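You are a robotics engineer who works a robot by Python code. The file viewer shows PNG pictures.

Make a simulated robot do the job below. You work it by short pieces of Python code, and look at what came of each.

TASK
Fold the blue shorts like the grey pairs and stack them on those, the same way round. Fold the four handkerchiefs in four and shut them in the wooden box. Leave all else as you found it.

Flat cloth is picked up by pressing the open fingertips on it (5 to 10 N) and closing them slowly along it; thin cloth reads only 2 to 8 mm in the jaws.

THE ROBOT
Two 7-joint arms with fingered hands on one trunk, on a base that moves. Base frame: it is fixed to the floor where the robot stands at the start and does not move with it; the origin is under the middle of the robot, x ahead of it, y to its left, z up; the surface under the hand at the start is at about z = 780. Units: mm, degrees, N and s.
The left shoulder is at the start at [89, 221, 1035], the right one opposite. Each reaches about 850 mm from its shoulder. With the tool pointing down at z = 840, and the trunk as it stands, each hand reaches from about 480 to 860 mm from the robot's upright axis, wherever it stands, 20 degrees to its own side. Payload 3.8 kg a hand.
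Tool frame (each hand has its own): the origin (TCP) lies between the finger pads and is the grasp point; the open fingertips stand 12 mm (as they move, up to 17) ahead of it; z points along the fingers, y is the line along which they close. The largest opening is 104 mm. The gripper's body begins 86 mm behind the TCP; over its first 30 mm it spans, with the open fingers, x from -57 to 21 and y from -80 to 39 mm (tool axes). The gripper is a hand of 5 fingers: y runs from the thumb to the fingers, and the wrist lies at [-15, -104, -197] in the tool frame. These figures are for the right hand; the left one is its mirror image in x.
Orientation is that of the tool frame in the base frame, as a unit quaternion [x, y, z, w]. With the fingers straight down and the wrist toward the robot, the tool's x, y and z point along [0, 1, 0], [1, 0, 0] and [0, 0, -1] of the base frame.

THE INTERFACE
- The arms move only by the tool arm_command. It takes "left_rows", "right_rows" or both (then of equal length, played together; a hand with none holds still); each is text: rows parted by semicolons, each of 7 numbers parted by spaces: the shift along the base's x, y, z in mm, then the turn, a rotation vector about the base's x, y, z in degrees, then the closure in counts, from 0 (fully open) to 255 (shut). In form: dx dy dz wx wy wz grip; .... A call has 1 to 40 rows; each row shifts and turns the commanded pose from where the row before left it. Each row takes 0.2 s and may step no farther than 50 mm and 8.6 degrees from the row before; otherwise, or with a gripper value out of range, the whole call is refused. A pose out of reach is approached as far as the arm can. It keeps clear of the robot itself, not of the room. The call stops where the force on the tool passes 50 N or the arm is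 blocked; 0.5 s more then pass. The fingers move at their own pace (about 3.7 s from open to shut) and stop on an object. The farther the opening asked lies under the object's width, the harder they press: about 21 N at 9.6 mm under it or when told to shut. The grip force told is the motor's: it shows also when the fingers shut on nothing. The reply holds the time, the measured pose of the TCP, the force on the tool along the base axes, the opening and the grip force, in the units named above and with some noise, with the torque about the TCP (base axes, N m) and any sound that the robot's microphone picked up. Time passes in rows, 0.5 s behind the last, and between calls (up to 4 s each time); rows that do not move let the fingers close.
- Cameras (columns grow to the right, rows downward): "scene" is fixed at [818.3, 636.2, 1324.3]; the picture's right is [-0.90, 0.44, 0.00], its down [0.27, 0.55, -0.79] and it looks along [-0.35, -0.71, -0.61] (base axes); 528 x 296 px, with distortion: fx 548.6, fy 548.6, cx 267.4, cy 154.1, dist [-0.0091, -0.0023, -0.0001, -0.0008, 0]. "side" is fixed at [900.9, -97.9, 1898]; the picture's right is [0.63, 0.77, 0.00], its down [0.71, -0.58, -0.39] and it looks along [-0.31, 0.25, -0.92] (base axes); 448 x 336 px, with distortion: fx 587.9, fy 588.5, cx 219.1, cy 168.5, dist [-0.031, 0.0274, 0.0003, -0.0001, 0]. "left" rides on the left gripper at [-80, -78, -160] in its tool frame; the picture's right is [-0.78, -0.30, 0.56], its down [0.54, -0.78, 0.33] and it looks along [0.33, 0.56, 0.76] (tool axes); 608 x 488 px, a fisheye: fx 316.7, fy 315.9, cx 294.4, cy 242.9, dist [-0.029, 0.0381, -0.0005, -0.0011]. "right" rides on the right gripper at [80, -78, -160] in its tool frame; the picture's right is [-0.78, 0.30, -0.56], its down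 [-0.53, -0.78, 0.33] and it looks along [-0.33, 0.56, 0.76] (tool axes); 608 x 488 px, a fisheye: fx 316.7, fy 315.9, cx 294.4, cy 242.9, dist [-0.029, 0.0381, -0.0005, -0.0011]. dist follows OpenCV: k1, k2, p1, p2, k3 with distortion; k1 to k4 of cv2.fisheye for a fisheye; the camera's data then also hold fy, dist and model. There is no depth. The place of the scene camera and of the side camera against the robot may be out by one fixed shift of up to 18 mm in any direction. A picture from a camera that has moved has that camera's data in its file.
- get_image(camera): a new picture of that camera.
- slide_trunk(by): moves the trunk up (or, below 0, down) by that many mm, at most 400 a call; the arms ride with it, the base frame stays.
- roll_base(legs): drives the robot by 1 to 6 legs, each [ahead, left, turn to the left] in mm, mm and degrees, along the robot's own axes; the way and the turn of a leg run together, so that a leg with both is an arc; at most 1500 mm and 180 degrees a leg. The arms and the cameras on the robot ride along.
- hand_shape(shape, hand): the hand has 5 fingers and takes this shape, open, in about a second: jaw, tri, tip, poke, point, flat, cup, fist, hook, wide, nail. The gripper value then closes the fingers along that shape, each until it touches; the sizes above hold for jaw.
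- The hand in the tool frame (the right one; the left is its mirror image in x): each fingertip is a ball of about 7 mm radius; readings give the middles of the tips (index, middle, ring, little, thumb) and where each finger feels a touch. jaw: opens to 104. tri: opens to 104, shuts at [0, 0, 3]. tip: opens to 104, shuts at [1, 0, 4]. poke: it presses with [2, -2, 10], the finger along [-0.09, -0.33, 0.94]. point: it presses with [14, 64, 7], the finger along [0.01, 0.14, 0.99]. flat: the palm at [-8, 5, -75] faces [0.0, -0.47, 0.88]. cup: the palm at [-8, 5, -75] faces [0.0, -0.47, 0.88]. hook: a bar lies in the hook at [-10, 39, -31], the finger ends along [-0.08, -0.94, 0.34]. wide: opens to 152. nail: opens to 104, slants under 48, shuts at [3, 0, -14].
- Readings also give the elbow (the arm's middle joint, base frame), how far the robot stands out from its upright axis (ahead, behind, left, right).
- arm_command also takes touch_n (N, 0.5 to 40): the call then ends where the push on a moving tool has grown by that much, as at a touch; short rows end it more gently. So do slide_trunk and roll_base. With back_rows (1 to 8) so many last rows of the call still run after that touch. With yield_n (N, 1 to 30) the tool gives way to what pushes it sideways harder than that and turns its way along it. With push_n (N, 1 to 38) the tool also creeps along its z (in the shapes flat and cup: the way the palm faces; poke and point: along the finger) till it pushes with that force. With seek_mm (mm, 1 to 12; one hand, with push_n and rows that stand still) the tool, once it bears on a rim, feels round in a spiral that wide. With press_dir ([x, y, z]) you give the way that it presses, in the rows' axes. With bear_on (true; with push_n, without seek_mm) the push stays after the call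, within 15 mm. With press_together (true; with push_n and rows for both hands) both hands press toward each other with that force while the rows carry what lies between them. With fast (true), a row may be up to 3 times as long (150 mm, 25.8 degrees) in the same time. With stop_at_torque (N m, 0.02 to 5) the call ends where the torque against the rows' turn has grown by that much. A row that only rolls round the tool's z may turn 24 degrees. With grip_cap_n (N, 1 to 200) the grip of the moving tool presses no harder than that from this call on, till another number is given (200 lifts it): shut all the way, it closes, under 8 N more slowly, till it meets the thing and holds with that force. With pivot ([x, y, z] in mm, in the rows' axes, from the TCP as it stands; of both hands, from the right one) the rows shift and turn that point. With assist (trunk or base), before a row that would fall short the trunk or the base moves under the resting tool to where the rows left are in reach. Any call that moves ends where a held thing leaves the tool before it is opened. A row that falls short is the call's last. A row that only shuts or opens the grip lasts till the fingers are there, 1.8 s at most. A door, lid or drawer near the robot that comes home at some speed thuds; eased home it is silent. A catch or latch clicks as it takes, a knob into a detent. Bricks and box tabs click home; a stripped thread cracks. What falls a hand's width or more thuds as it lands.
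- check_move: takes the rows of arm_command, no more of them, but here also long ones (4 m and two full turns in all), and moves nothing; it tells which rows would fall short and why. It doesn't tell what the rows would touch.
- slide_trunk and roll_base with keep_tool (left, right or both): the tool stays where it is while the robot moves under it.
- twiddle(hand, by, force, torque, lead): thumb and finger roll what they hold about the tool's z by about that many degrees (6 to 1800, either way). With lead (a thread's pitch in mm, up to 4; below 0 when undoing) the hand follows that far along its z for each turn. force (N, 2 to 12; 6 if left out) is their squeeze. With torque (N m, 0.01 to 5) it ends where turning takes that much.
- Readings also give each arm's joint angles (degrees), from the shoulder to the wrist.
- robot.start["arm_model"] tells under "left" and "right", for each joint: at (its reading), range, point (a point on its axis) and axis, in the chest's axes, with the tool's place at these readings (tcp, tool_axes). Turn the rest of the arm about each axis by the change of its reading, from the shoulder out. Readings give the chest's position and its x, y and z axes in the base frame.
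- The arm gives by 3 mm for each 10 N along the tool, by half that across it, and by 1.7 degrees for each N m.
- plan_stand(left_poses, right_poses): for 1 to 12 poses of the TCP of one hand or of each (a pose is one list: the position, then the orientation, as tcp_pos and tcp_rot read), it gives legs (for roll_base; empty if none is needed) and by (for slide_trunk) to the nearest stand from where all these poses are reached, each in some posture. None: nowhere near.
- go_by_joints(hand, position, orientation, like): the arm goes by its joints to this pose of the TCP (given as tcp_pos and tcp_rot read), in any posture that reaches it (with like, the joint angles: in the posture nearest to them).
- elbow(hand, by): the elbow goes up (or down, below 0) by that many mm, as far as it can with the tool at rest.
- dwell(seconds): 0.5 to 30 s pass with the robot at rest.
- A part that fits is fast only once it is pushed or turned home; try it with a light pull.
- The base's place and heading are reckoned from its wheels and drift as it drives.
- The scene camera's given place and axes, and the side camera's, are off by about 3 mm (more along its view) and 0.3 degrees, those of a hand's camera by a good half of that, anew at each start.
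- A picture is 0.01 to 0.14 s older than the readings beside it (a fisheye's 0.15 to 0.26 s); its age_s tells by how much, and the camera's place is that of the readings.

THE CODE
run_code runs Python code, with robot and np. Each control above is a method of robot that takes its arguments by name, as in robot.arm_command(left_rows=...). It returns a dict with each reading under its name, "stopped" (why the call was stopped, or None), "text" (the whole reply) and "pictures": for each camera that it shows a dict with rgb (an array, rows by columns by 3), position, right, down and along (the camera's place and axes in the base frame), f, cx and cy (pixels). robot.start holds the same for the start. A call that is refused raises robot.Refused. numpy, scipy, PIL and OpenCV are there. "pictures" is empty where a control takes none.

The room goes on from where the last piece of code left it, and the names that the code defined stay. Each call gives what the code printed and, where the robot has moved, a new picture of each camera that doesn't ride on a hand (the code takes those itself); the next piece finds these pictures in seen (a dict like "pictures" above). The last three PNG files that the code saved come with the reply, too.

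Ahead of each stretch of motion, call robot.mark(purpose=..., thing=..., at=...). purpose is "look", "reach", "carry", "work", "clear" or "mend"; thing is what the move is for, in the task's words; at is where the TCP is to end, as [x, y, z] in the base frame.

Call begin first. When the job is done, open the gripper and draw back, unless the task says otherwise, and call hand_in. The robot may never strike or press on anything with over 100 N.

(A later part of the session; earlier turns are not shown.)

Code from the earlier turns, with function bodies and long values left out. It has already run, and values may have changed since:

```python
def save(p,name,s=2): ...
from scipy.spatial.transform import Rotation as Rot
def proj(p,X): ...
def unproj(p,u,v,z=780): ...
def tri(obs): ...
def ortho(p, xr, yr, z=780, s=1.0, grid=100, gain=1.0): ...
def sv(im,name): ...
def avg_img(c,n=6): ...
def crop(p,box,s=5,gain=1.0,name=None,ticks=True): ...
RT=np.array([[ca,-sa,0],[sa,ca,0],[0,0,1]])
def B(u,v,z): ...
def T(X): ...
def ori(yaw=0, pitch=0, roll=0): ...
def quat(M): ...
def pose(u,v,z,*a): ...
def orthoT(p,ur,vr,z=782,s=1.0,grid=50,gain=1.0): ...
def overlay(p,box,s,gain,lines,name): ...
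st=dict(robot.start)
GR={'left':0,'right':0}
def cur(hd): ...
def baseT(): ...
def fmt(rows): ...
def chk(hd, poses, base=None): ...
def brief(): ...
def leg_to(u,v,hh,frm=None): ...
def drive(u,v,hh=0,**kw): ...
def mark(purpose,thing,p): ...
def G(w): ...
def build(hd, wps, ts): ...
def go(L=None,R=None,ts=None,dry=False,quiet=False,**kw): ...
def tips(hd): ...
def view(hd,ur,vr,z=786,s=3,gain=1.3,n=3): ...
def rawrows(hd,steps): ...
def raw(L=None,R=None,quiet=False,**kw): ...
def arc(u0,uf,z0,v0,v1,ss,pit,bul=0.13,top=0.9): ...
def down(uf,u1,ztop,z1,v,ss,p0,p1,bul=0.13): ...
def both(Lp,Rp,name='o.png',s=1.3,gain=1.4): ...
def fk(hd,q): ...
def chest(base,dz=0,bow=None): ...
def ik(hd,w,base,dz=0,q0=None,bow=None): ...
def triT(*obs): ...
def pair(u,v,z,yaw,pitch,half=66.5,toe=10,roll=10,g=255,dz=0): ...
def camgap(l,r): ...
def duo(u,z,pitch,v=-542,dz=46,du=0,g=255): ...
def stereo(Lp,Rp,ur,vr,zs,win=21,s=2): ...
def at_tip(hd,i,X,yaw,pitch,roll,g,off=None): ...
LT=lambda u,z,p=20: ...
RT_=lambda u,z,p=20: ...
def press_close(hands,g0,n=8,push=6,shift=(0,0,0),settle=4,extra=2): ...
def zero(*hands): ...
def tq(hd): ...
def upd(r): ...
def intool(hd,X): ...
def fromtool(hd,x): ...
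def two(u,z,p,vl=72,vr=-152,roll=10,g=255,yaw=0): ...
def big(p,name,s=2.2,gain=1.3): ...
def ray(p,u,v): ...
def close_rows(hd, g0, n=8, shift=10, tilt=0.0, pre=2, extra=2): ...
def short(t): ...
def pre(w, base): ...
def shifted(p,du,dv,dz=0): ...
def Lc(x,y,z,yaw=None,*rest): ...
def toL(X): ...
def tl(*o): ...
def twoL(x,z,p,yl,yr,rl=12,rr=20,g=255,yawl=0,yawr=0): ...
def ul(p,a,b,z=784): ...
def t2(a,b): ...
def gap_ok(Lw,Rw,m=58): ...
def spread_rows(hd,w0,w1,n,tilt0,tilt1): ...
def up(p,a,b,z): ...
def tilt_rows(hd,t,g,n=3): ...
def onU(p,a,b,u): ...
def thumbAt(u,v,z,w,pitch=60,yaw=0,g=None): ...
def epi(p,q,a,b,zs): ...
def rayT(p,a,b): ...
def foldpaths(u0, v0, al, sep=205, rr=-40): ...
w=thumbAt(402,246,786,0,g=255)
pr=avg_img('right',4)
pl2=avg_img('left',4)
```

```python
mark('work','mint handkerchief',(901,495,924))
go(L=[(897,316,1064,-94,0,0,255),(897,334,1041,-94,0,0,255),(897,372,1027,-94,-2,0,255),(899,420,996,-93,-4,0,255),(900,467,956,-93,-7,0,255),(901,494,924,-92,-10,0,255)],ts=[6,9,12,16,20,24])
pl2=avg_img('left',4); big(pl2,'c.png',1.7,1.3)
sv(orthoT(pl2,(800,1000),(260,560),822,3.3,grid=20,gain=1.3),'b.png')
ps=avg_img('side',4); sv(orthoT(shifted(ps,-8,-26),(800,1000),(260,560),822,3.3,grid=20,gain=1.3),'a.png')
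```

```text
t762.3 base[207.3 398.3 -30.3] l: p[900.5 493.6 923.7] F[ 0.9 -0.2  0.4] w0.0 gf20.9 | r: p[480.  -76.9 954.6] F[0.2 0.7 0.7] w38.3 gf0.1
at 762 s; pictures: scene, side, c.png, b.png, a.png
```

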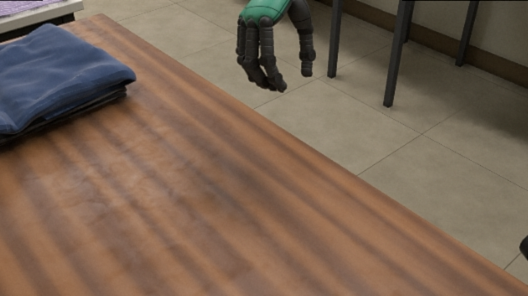

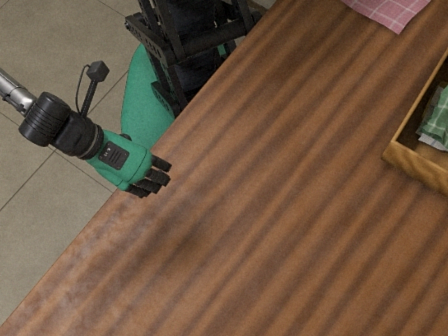

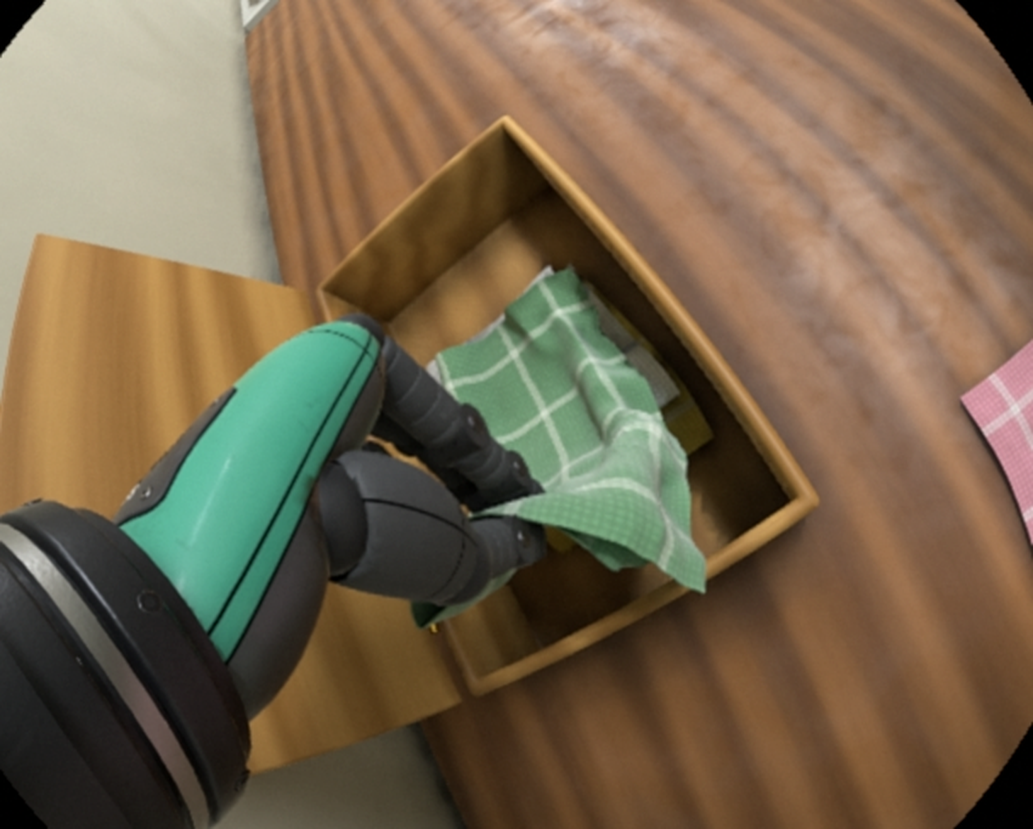

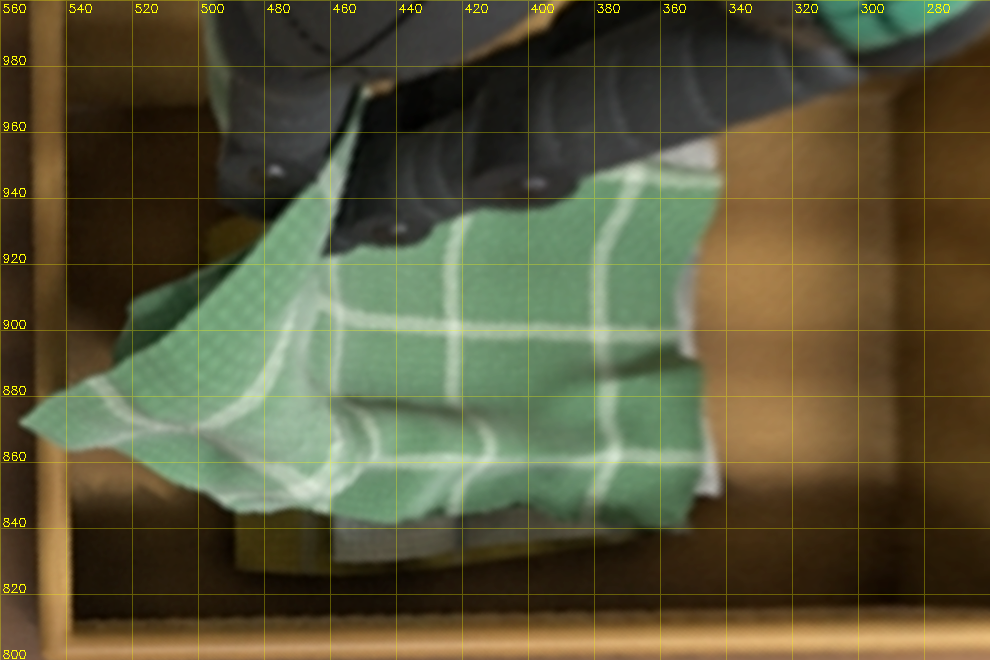

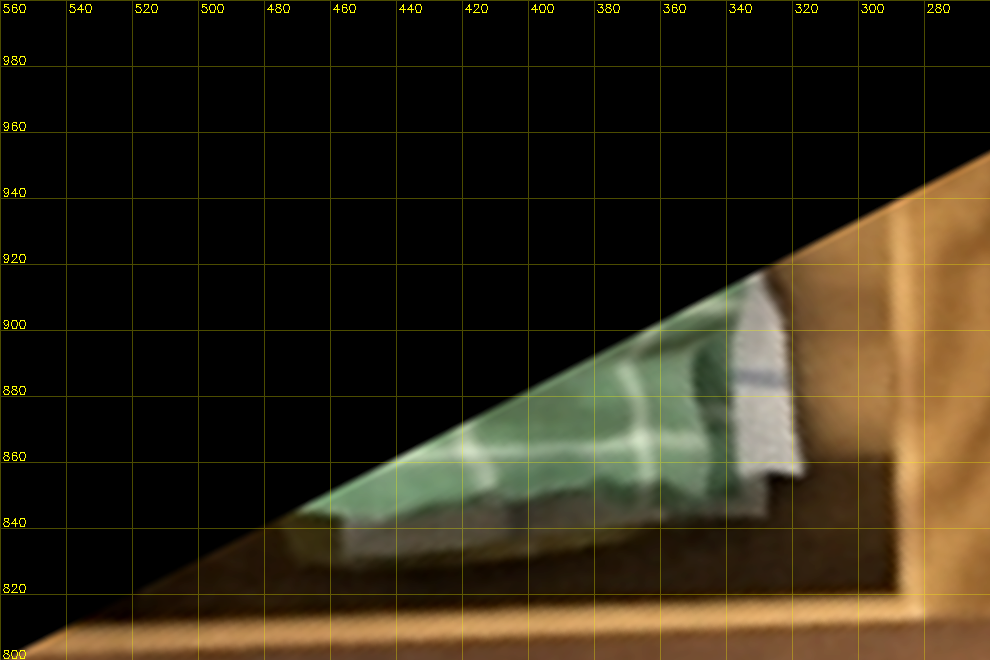

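```python
mark('work','mint handkerchief',(895,374,845))
go(L=[(899,455,917,-91,-16,0,255),(897,413,892,-90,-23,0,255),(896,385,863,-89,-27,0,255),(895,374,845,-89,-28,0,255)],ts=[3,7,11,14])
pl2=avg_img('left',4); big(pl2,'c.png',1.7,1.3)
sv(orthoT(pl2,(800,1000),(260,560),835,3.3,grid=20,gain=1.3),'b.png')
ps=avg_img('side',4); sv(orthoT(shifted(ps,-8,-22),(800,1000),(260,560),835,3.3,grid=20,gain=1.3),'a.png')
```

```text
t765.5 base[207.3 398.3 -30.3] l: p[895.6 373.9 844.9] F[ 1.3 -0.9  1.2] w0.0 gf20.9 | r: p[480.  -77.  954.6] F[0.1 0.4 0.7] w38.3 gf0.0
at 766 s; pictures: scene, side, c.png, b.png, a.png
```

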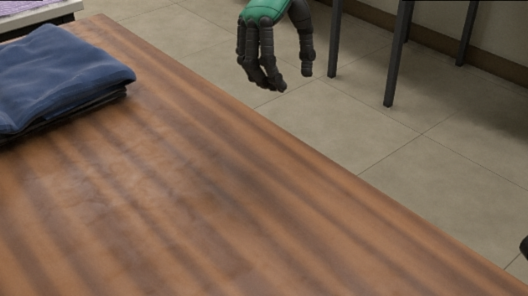

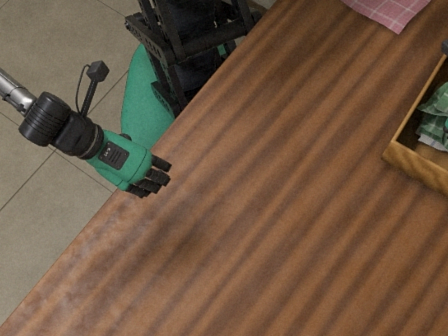

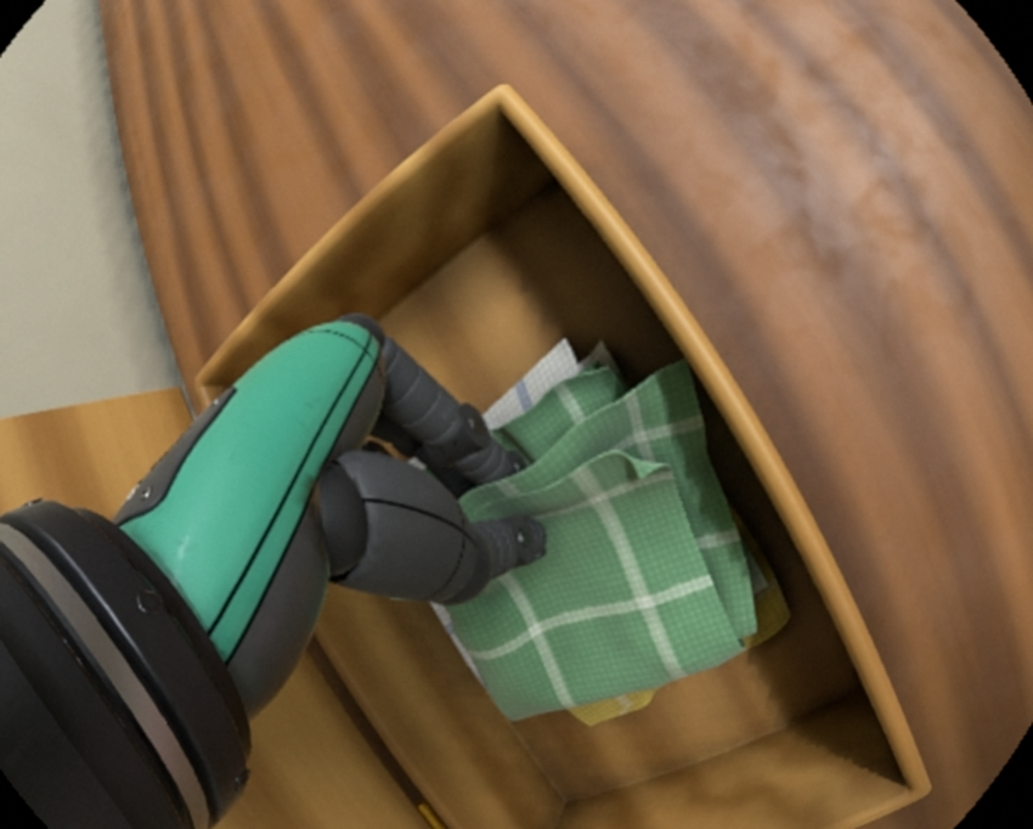

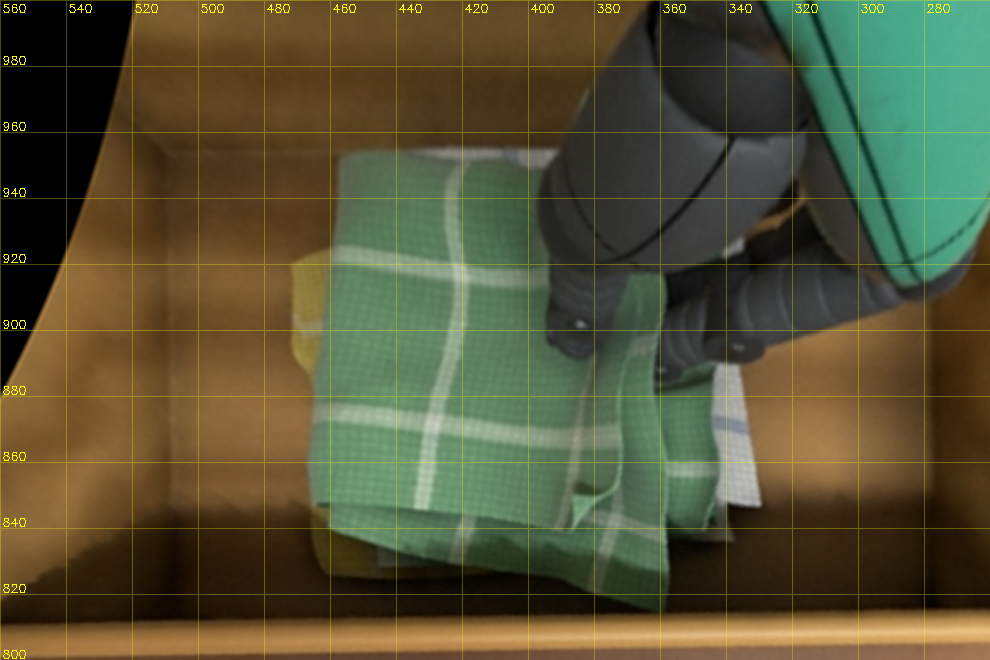

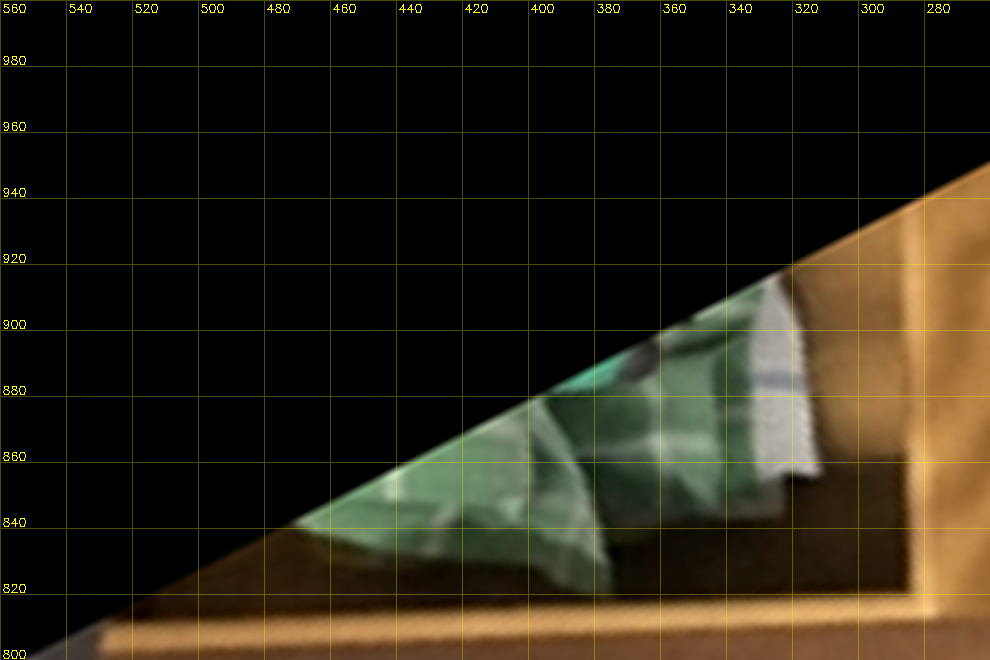

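```python
mark('clear','mint handkerchief',(890,350,970))
go(L=[(901,367,841,-89,-28,0,255),(901,357,845,-89,-28,0,G(24)),(901,338,853,-89,-25,0,G(36)),(901,330,895,-89,-15,0,G(40)),(890,350,970,-85,0,0,G(36))],ts=[2,6,9,12,17])
pl2=avg_img('left',4); big(pl2,'c.png',1.7,1.3); pmA=pl2
sv(orthoT(pl2,(800,1000),(260,560),840,3.3,grid=20,gain=1.3),'b.png')
ps=avg_img('side',4); sv(orthoT(shifted(ps,-8,-22),(800,1000),(260,560),840,3.3,grid=20,gain=1.3),'a.png')
```

```text
t769.5 base[207.3 398.3 -30.3] l: p[890.1 350.  970.3] F[-0.1  0.1  0.2] w35.4 gf0.0 | r: p[479.8 -76.7 954.6] F[0.  0.4 0.8] w38.3 gf0.1
at 769 s; pictures: scene, side, c.png, b.png, a.png
```

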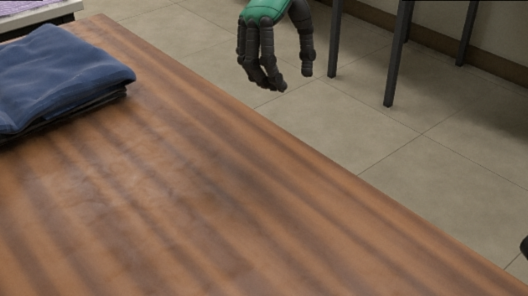

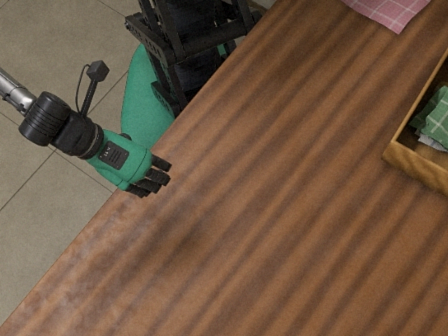

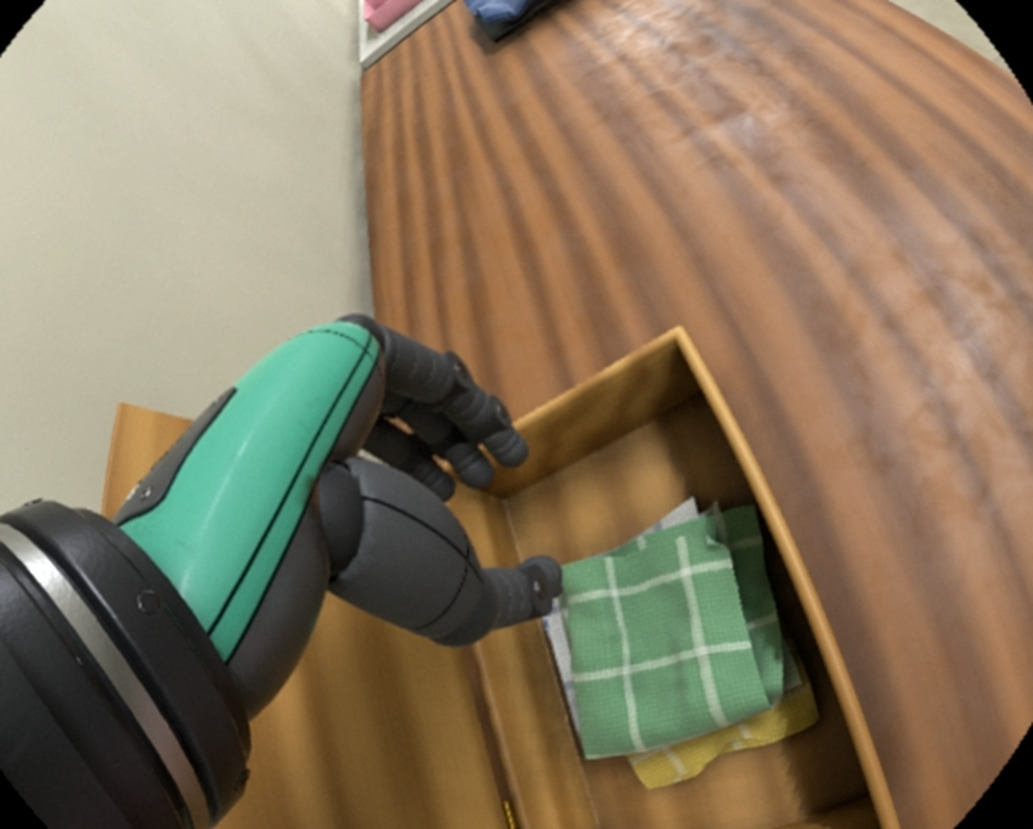

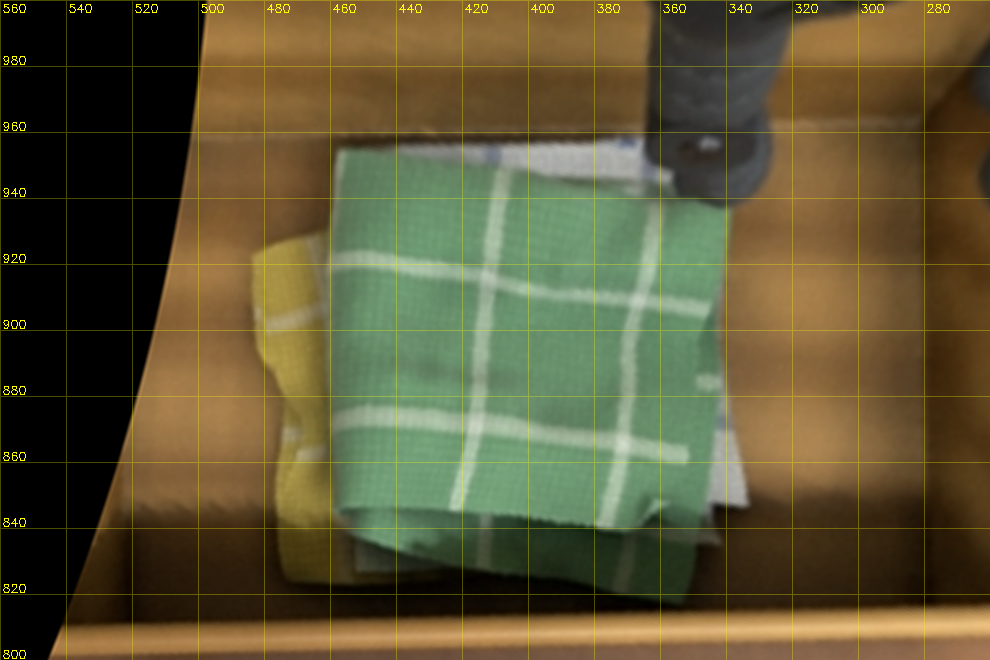

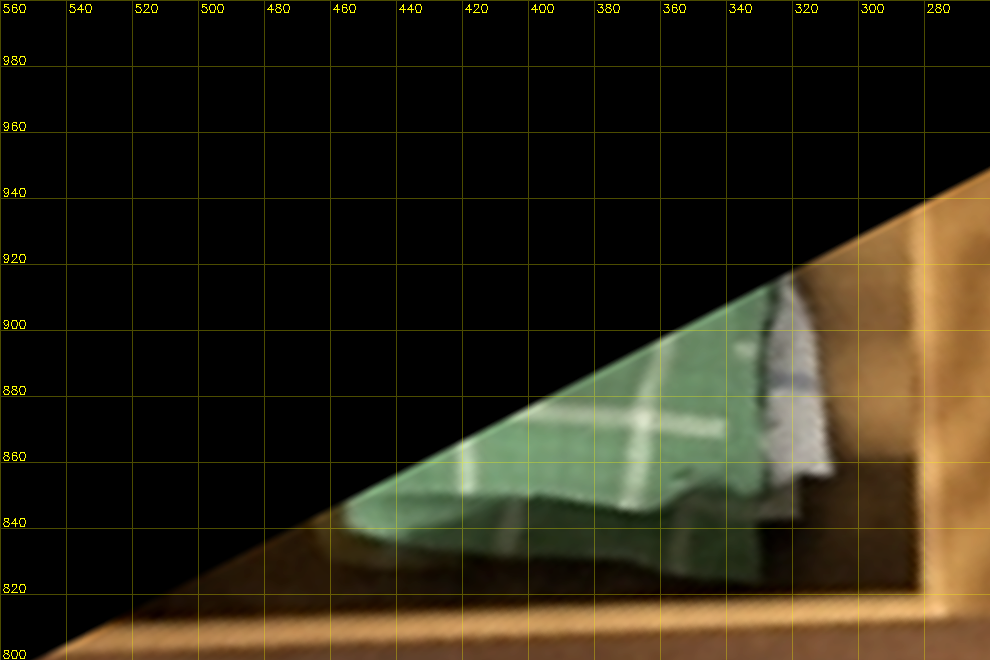

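```python
def chk2(Ls,Rs,base):
    bu,bv,bh=baseT(); a={}
    for hd,poses in(('left',Ls),('right',Rs)):
        p,M=cur(hd); rows=[]
        for q in poses:
            Z=Rot.from_euler('z',bh-base[2],degrees=True).as_matrix()
            pp=Z@(np.array(q[:3],float)-[base[0],base[1],0])+[bu,bv,0]; MM=Z@ori(*q[3:6])
            rows.append(list(RT@(pp-p))+list(Rot.from_matrix(MM@M.T).as_rotvec(degrees=True))+[GR[hd]]); p,M=pp,MM
        a[hd+'_rows']=fmt(rows)
    return short(robot.check_move(**a)['text'])
Ls=[(650,570,960,-80,0,0),(672,585,792,-91,0,0),(665,480,920,-89,0,0),(660,345,1020,-87,0,0),(655,500,872,-87,0,0),(660,398,796,-87,0,0)]
Rs=[(470,480,930,70,0,0),(461,595,795,88,0,0),(460,480,920,90,0,0),(455,335,1020,92,0,0),(450,490,872,92,0,0),(455,388,798,92,0,0)]
for base in [(22,400,0),(30,430,0),(22,450,0),(30,420,8)]:
    print(base,chk2(Ls,Rs,base)[:330])
print([round(camgap((*l,0),(*r,0))) for l,r in zip(Ls,Rs)])
print('pile',triT((pmA,690/1.7,654/1.7),(pl2,690/1.7,654/1.7)) if False else '')
```

```text
(22, 400, 0) left hand would fall short: row 2 (row 2: the arm is stretched; short by 16.0 mm and 1.0 degrees; another posture of the arm reaches the last pose; with assist the robot looks for a place from which the rows are in reach)
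(30, 430, 0) left hand would fall short: row 4 (row 4: the arm is stretched; short by 7.0 mm and 0.0 degrees; another posture of the arm reaches the last pose; with assist the robot looks for a place from which the rows are in reach)
(22, 450, 0) left hand would fall short: row 2, 4, 5, 6 (row 2: the arm is stretched; short by 8.0 mm and 1.0 degrees; the last pose is in reach with the trunk moved by -100.0 mm; with assist the robot looks for a place from which the rows are in reach)
(30, 420, 8) left hand would fall short: row 2, 3, 4, 5, 6 (row 2: the arm is stretched; short by 69.0 mm and 5.0 degrees; the last pose is in reach with the trunk moved by -150.0 mm; with assist the robot looks for a place from which the rows are in reach)
[276, 259, 256, 258, 258, 258]
pile
at 769 s; pictures: scene, side
```

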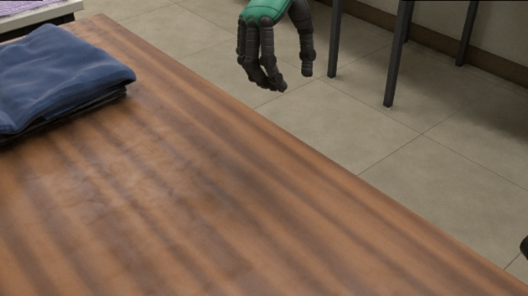

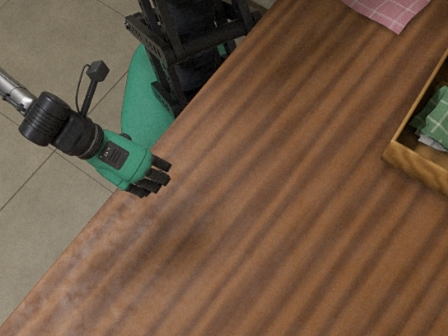

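```python
Ls=[(650,570,960,-78,0,0),(675,585,792,-85,0,0),(665,480,920,-85,0,0),(660,355,1020,-84,0,0),(655,510,872,-84,0,0),(660,408,796,-84,0,0),(560,440,800,0,0,0),(455,440,848,0,20,0),(368,440,785,0,60,0),(450,440,764,0,60,0)]
Rs=[(470,480,930,70,0,0),(461,595,795,88,0,0),(460,480,920,90,0,0),(455,345,1020,92,0,0),(450,500,872,92,0,0),(455,398,798,92,0,0)]+[(510,130,955,30,0,22)]*4
for base in [(30,415,-3),(35,410,-5),(40,400,-3)]:
    print(base,chk2(Ls,Rs,base)[:330])
```

```text
(30, 415, -3) every row is in reach
(35, 410, -5) left hand would fall short: row 9 (row 9: the arm would meet the robot's body; short by 4.0 mm and 1.0 degrees; another posture of the arm reaches the last pose; with assist the robot looks for a place from which the rows are in reach)
(40, 400, -3) left hand would fall short: row 9 (row 9: the arm would meet the robot's body; short by 8.0 mm and 3.0 degrees; another posture of the arm reaches the last pose; with assist the robot looks for a place from which the rows are in reach)
at 769 s; pictures: scene, side
```

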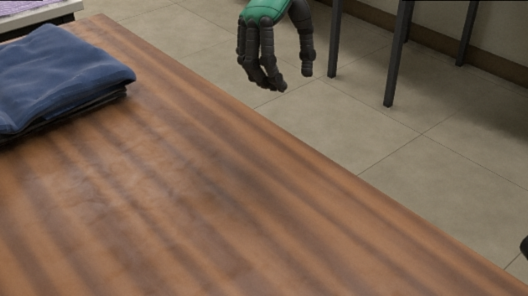

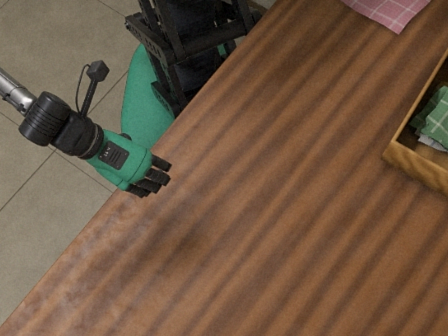

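```python
base=(27,415,-3)
wl=pre((655,585,950,-80,0,0,G(24)),base); wr=pre((470,490,930,72,0,0,G(24)),base); print(np.round(wl),np.round(wr),camgap(wl,wr))
mark('reach','pink handkerchief',(672,585,800))
go(L=wl,R=wr,ts=[15])
pmB=avg_img('left',3); big(pmB,'a.png',1.7,1.3)
drive(*base); print(T(st['left_elbow']),T(st['right_elbow']))
p,im=view('left',(400,740),(520,860),z=783,s=2.7,gain=1.2); sv(im,'c.png'); pp1=p
p,im=view('right',(400,740),(520,860),z=785,s=2.7,gain=1.2); sv(im,'b.png'); pp2=p
```

```text
[ 843.  261.  950. -107.    0.    0.  196.] [635. 262. 930.  45.   0.   0. 196.] 283.90609752811656
t773.0 base[207.3 398.3 -30.3] l: p[843.7 261.6 950.5] F[ 0.7 -0.5  0.3] w24.0 gf0.0 | r: p[636.  261.5 929.5] F[0.3 0.2 0.7] w23.5 gf0.0  
t775.4 base[ 31.6 414.1  -1.5] l: p[653.7 596.4 949.9] F[0.5 0.3 0.3] w24.0 gf0.0 | r: p[471.  497.5 929.4] F[-0.   0.7  0.6] w26.2 gf0.0  
[ 343.5  747.5 1032. ] [ 344.3   88.1 1067.2]
at 775 s; pictures: scene, side, a.png, c.png, b.png
```

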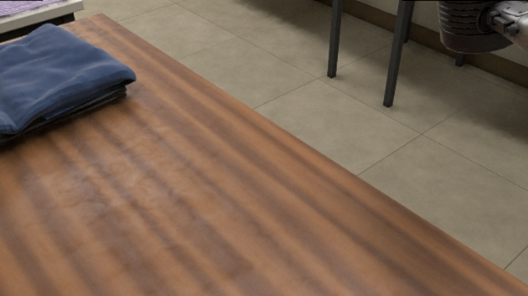

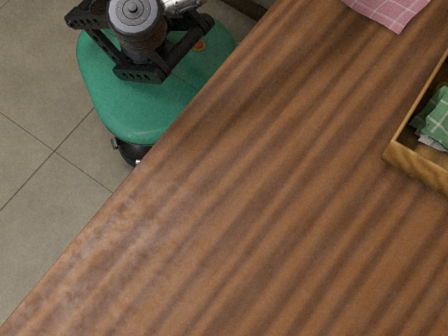

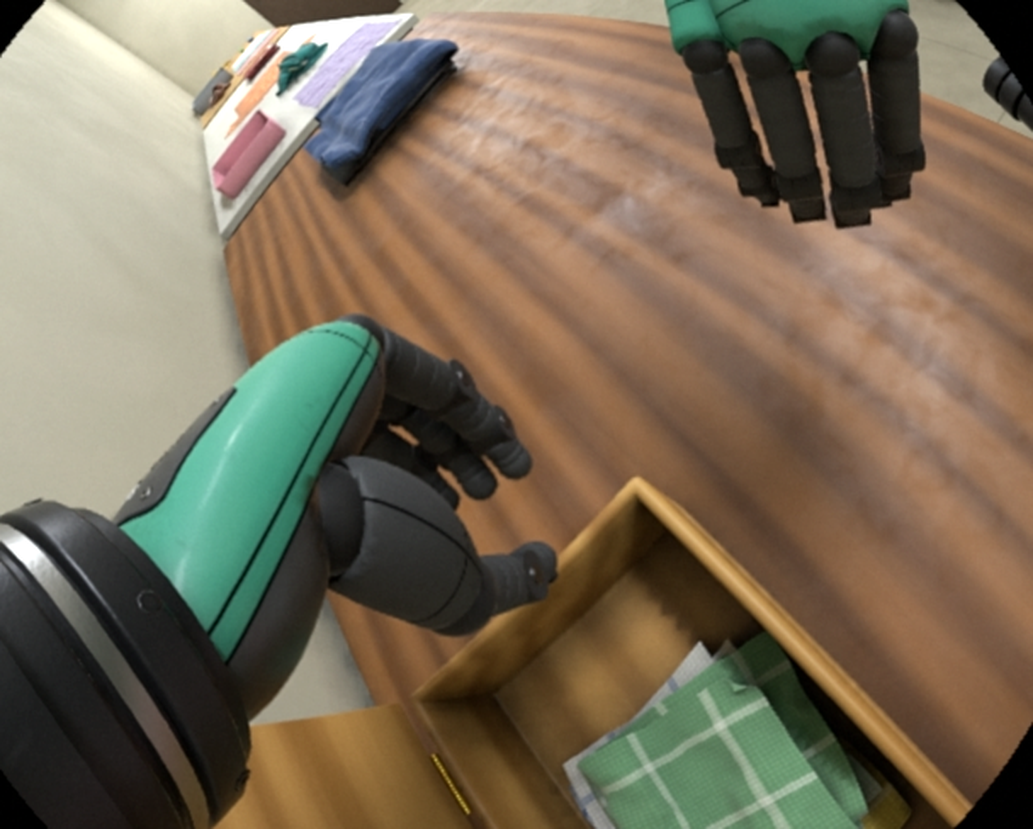

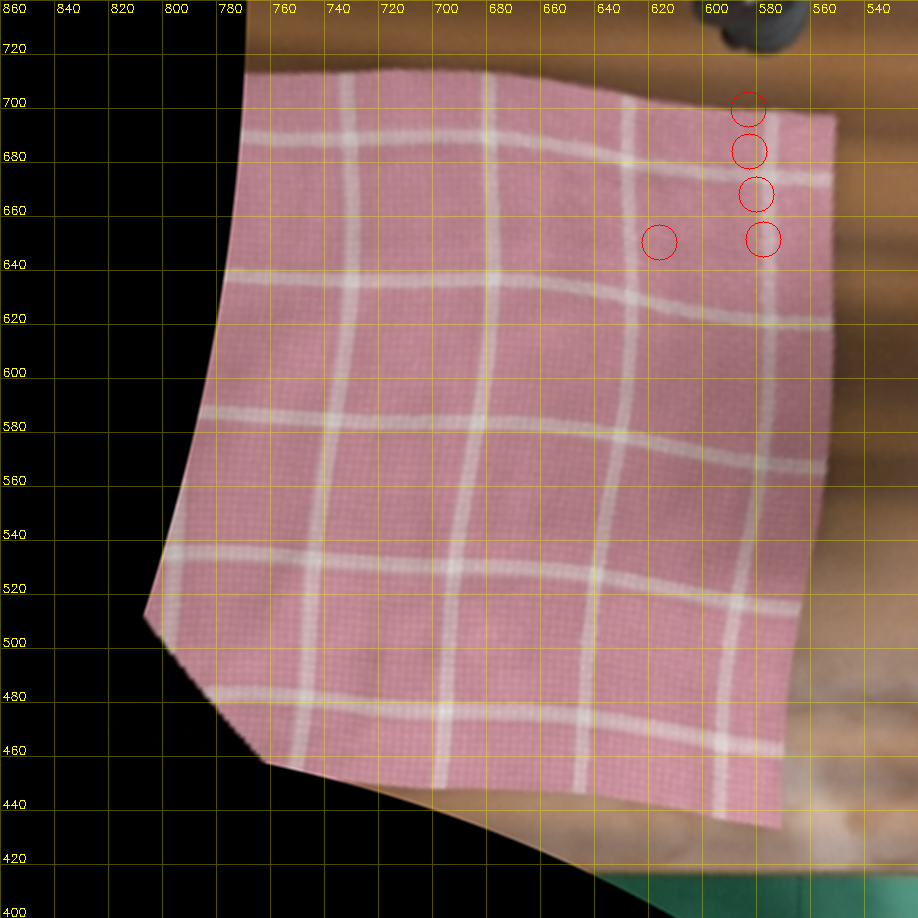

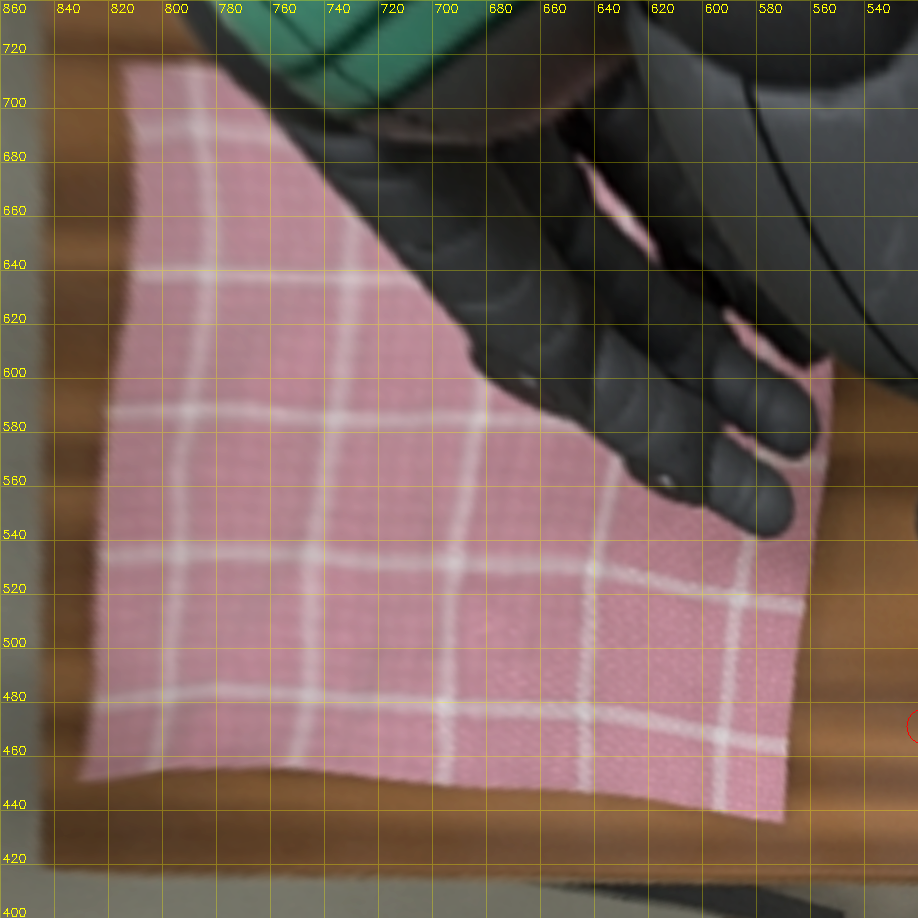

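```python
print('pile top',[triT((pmA,a/1.7,b/1.7),(pmB,c/1.7,d/1.7)) for a,b,c,d in[(685,572,720,726),(701,653,767,800),(613,590,648,768)]])
wl=(671,575,808,-86,0,0,G(22)); wr=(463,594,810,86,0,0,G(22)); print(camgap(wl,wr))
mark('reach','pink handkerchief',wl)
go(L=[(668,578,860,-85,0,0,G(22)),wl],R=[(464,580,860,84,0,0,G(22)),wr],ts=[6,11])
p,im=view('left',(620,720),(520,620),z=783,s=5,gain=1.2); p2,im2=view('right',(415,515),(545,645),z=785,s=5,gain=1.2); sv(np.hstack([im,im2]),'c.png')
print(tips('left').round(0),tips('right').round(0))
```

```text
pile top [(array([869.3, 369. , 824.5]), array([0.2, 0.2])), (array([875.2, 417. , 826.3]), array([0.2, 0.2])), (array([912.9, 363.2, 829.6]), array([0.1, 0.1]))]
242.91551957628423
t778.0 base[ 31.7 414.1  -1.5] l: p[670.6 575.1 807.9] F[ 0.4 -0.1  0.7] w22.4 gf0.1 | r: p[463.1 594.2 810.1] F[-0.1  0.5  0.7] w24.6 gf0.0  
[[666. 557. 804.]
 [682. 559. 804.]
 [699. 558. 808.]
 [714. 557. 819.]
 [669. 595. 805.]] [[459. 614. 806.]
 [476. 612. 806.]
 [491. 612. 810.]
 [507. 612. 822.]
 [462. 576. 807.]]
at 778 s; pictures: scene, side, c.png
```

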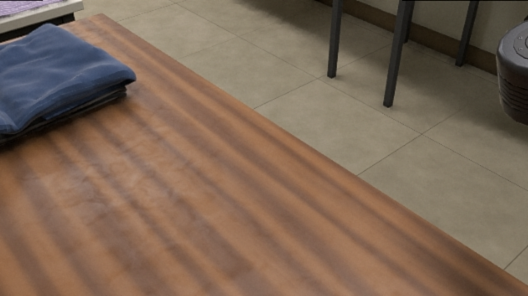

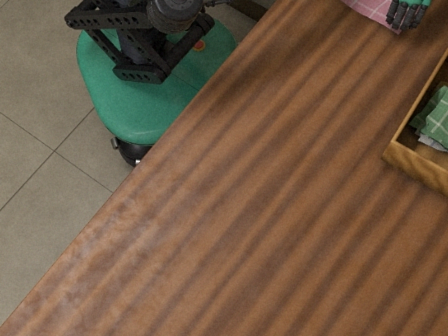

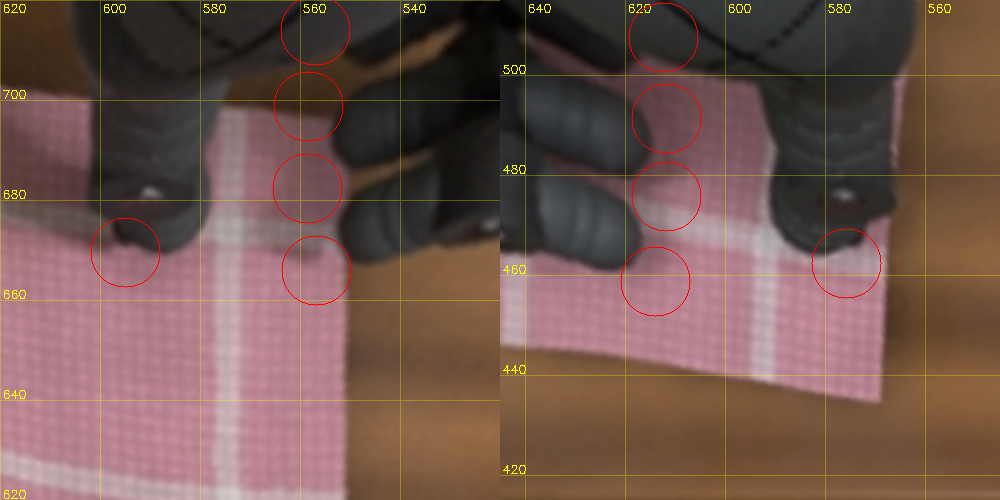

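```python
go(L=(671,575,797,-86,0.3,0,G(22)),R=(463,593.5,799,86,0.3,0,G(22)),ts=[3],quiet=True); zero('left','right')
raw(L=[(0,0,0,G(22))]*5,R=[(0,0,0,G(22))]*5,push_n=8,press_dir=[0,0,-1]); print(tq('left')); print(tq('right'))
```

```text
t780.5 base[ 31.7 414.2  -1.5] l: p[670.9 574.7 793.4] F[-0.3  1.2  7.2] w22.4 gf0.1 | r: p[462.5 594.5 794.3] F[0.7 2.2 7.7] w20.2 gf1.4  
Fz=-6.7 Fy=-0.9 bears at y=-18 x=-6 touch=[None, None, None, None, [-4.9, -22.6, 11.8]]
Fz=-6.8 Fy=1.8 bears at y=13 x=6 touch=[[10.1, 16.7, 11.7], None, None, None, None]
at 781 s; pictures: scene, side
```

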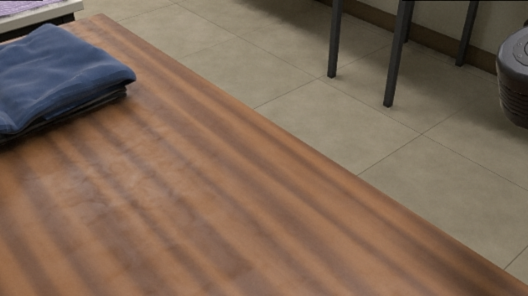

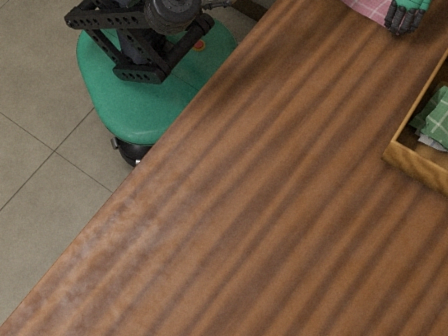

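```python
upd(robot.arm_command(left_rows=fmt(tilt_rows('left',-1.5,G(22),3)),right_rows=fmt(tilt_rows('right',0.8,G(22),3)),push_n=8,press_dir=[0,0,-1])); brief(); print(tq('left')); print(tq('right'))
```

```text
t781.4 base[ 31.7 414.1  -1.5] l: p[670.6 574.4 793.1] F[-0.8  0.5  7.7] w21.9 gf0.1 | r: p[462.1 593.8 794.5] F[0.7 1.3 8. ] w18.6 gf0.6  
Fz=-7.2 Fy=-0.4 bears at y=-4 x=-4 touch=[None, None, None, None, [-3.3, -22.8, 12.5]]
Fz=-7.1 Fy=0.9 bears at y=-8 x=4 touch=None
at 781 s; pictures: scene, side
```

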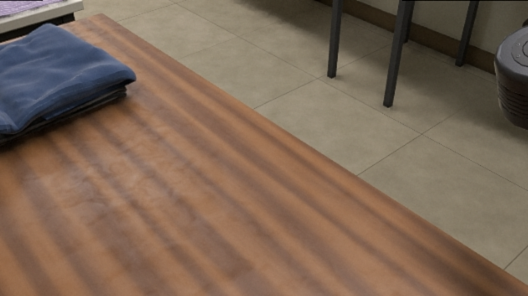

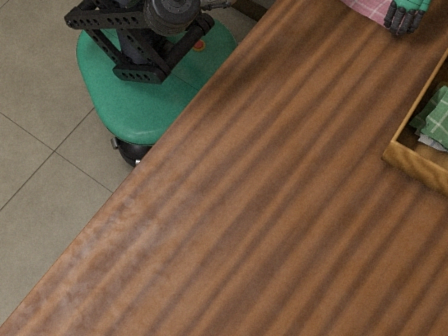

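```python
print(cur('left'), cur('right'))
import inspect
p=robot.get_image(camera='side')['pictures']['side']; big(p,'a.png',2,1.0)
p=robot.get_image(camera='scene')['pictures']['scene']; big(p,'b.png',2,1.0)
```

```text
(array([670.6, 574.4, 793.1]), array([[ 0.9,  0.3, -0. ],
       [ 0.3, -0.9,  0. ],
       [-0. , -0. , -1. ]])) (array([462.1, 593.8, 794.5]), array([[-1. , -0.2, -0. ],
       [-0.2,  1. ,  0. ],
       [ 0. ,  0. , -1. ]]))
at 781 s; pictures: a.png, b.png
```

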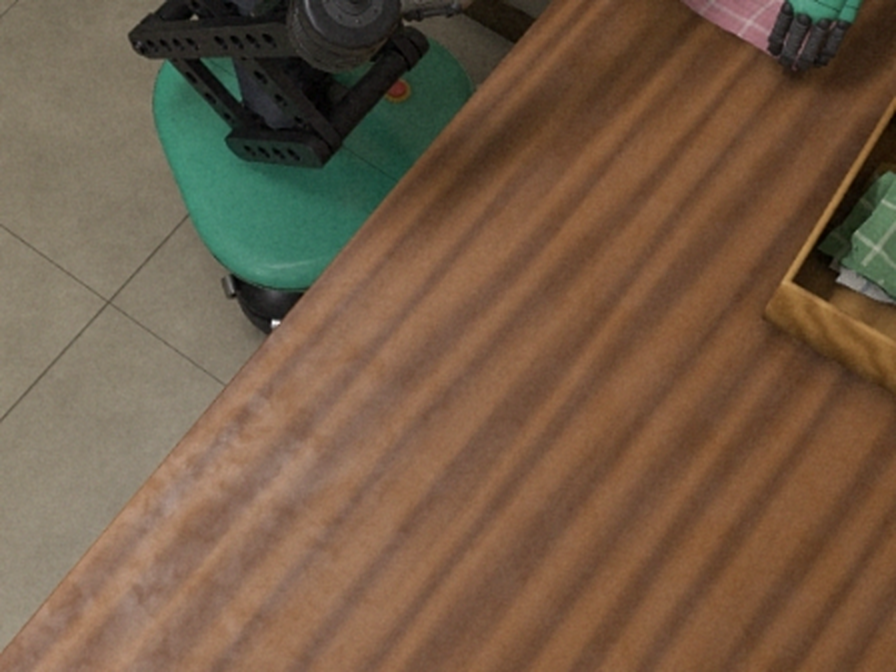

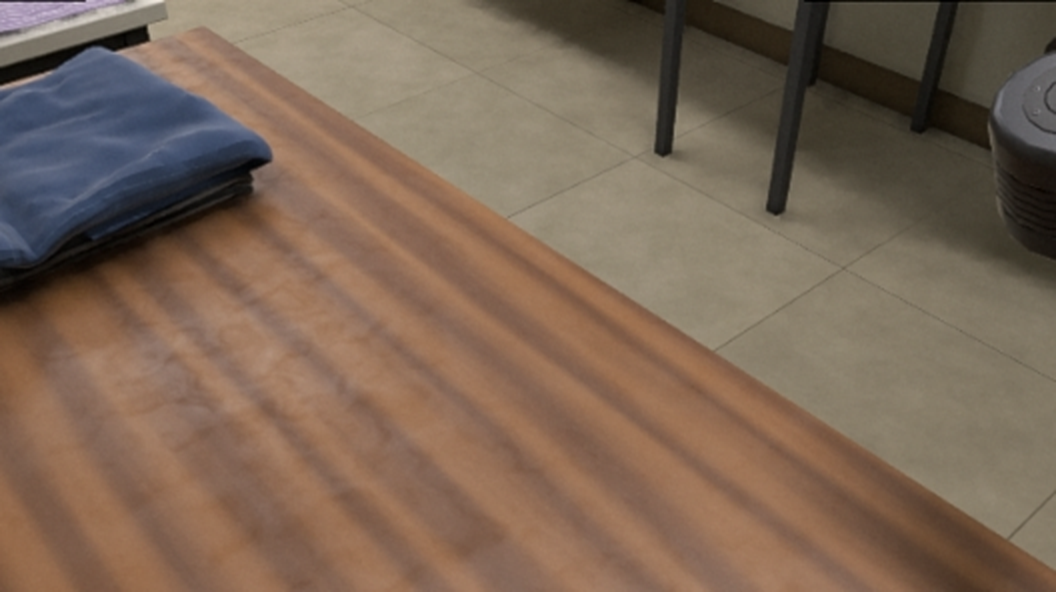

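```python
mark('reach','pink handkerchief',(670,584,793))
r=upd(robot.arm_command(left_rows=fmt(close_rows('left',G(22),n=6,shift=10,pre=1,extra=2)), right_rows=fmt(close_rows('right',G(22),n=6,shift=-9,pre=1,extra=2)), push_n=8, press_dir=[0,0,-1]))
GR['left']=255;GR['right']=255
brief()
pl=avg_img('left',3); pr=avg_img('right',3)
big(pl,'a.png',1.6,1.3); big(pr,'b.png',1.6,1.3)
```

```text
t783.7 base[ 31.7 414.2  -1.5] l: p[667.6 583.  793.4] F[-1.3 -0.5  9.9] w0.0 gf21.0 | r: p[461.5 602.  793.7] F[ 2.9 -0.2  9.4] w5.1 gf20.9
at 788 s; pictures: scene, side, a.png, b.png
```

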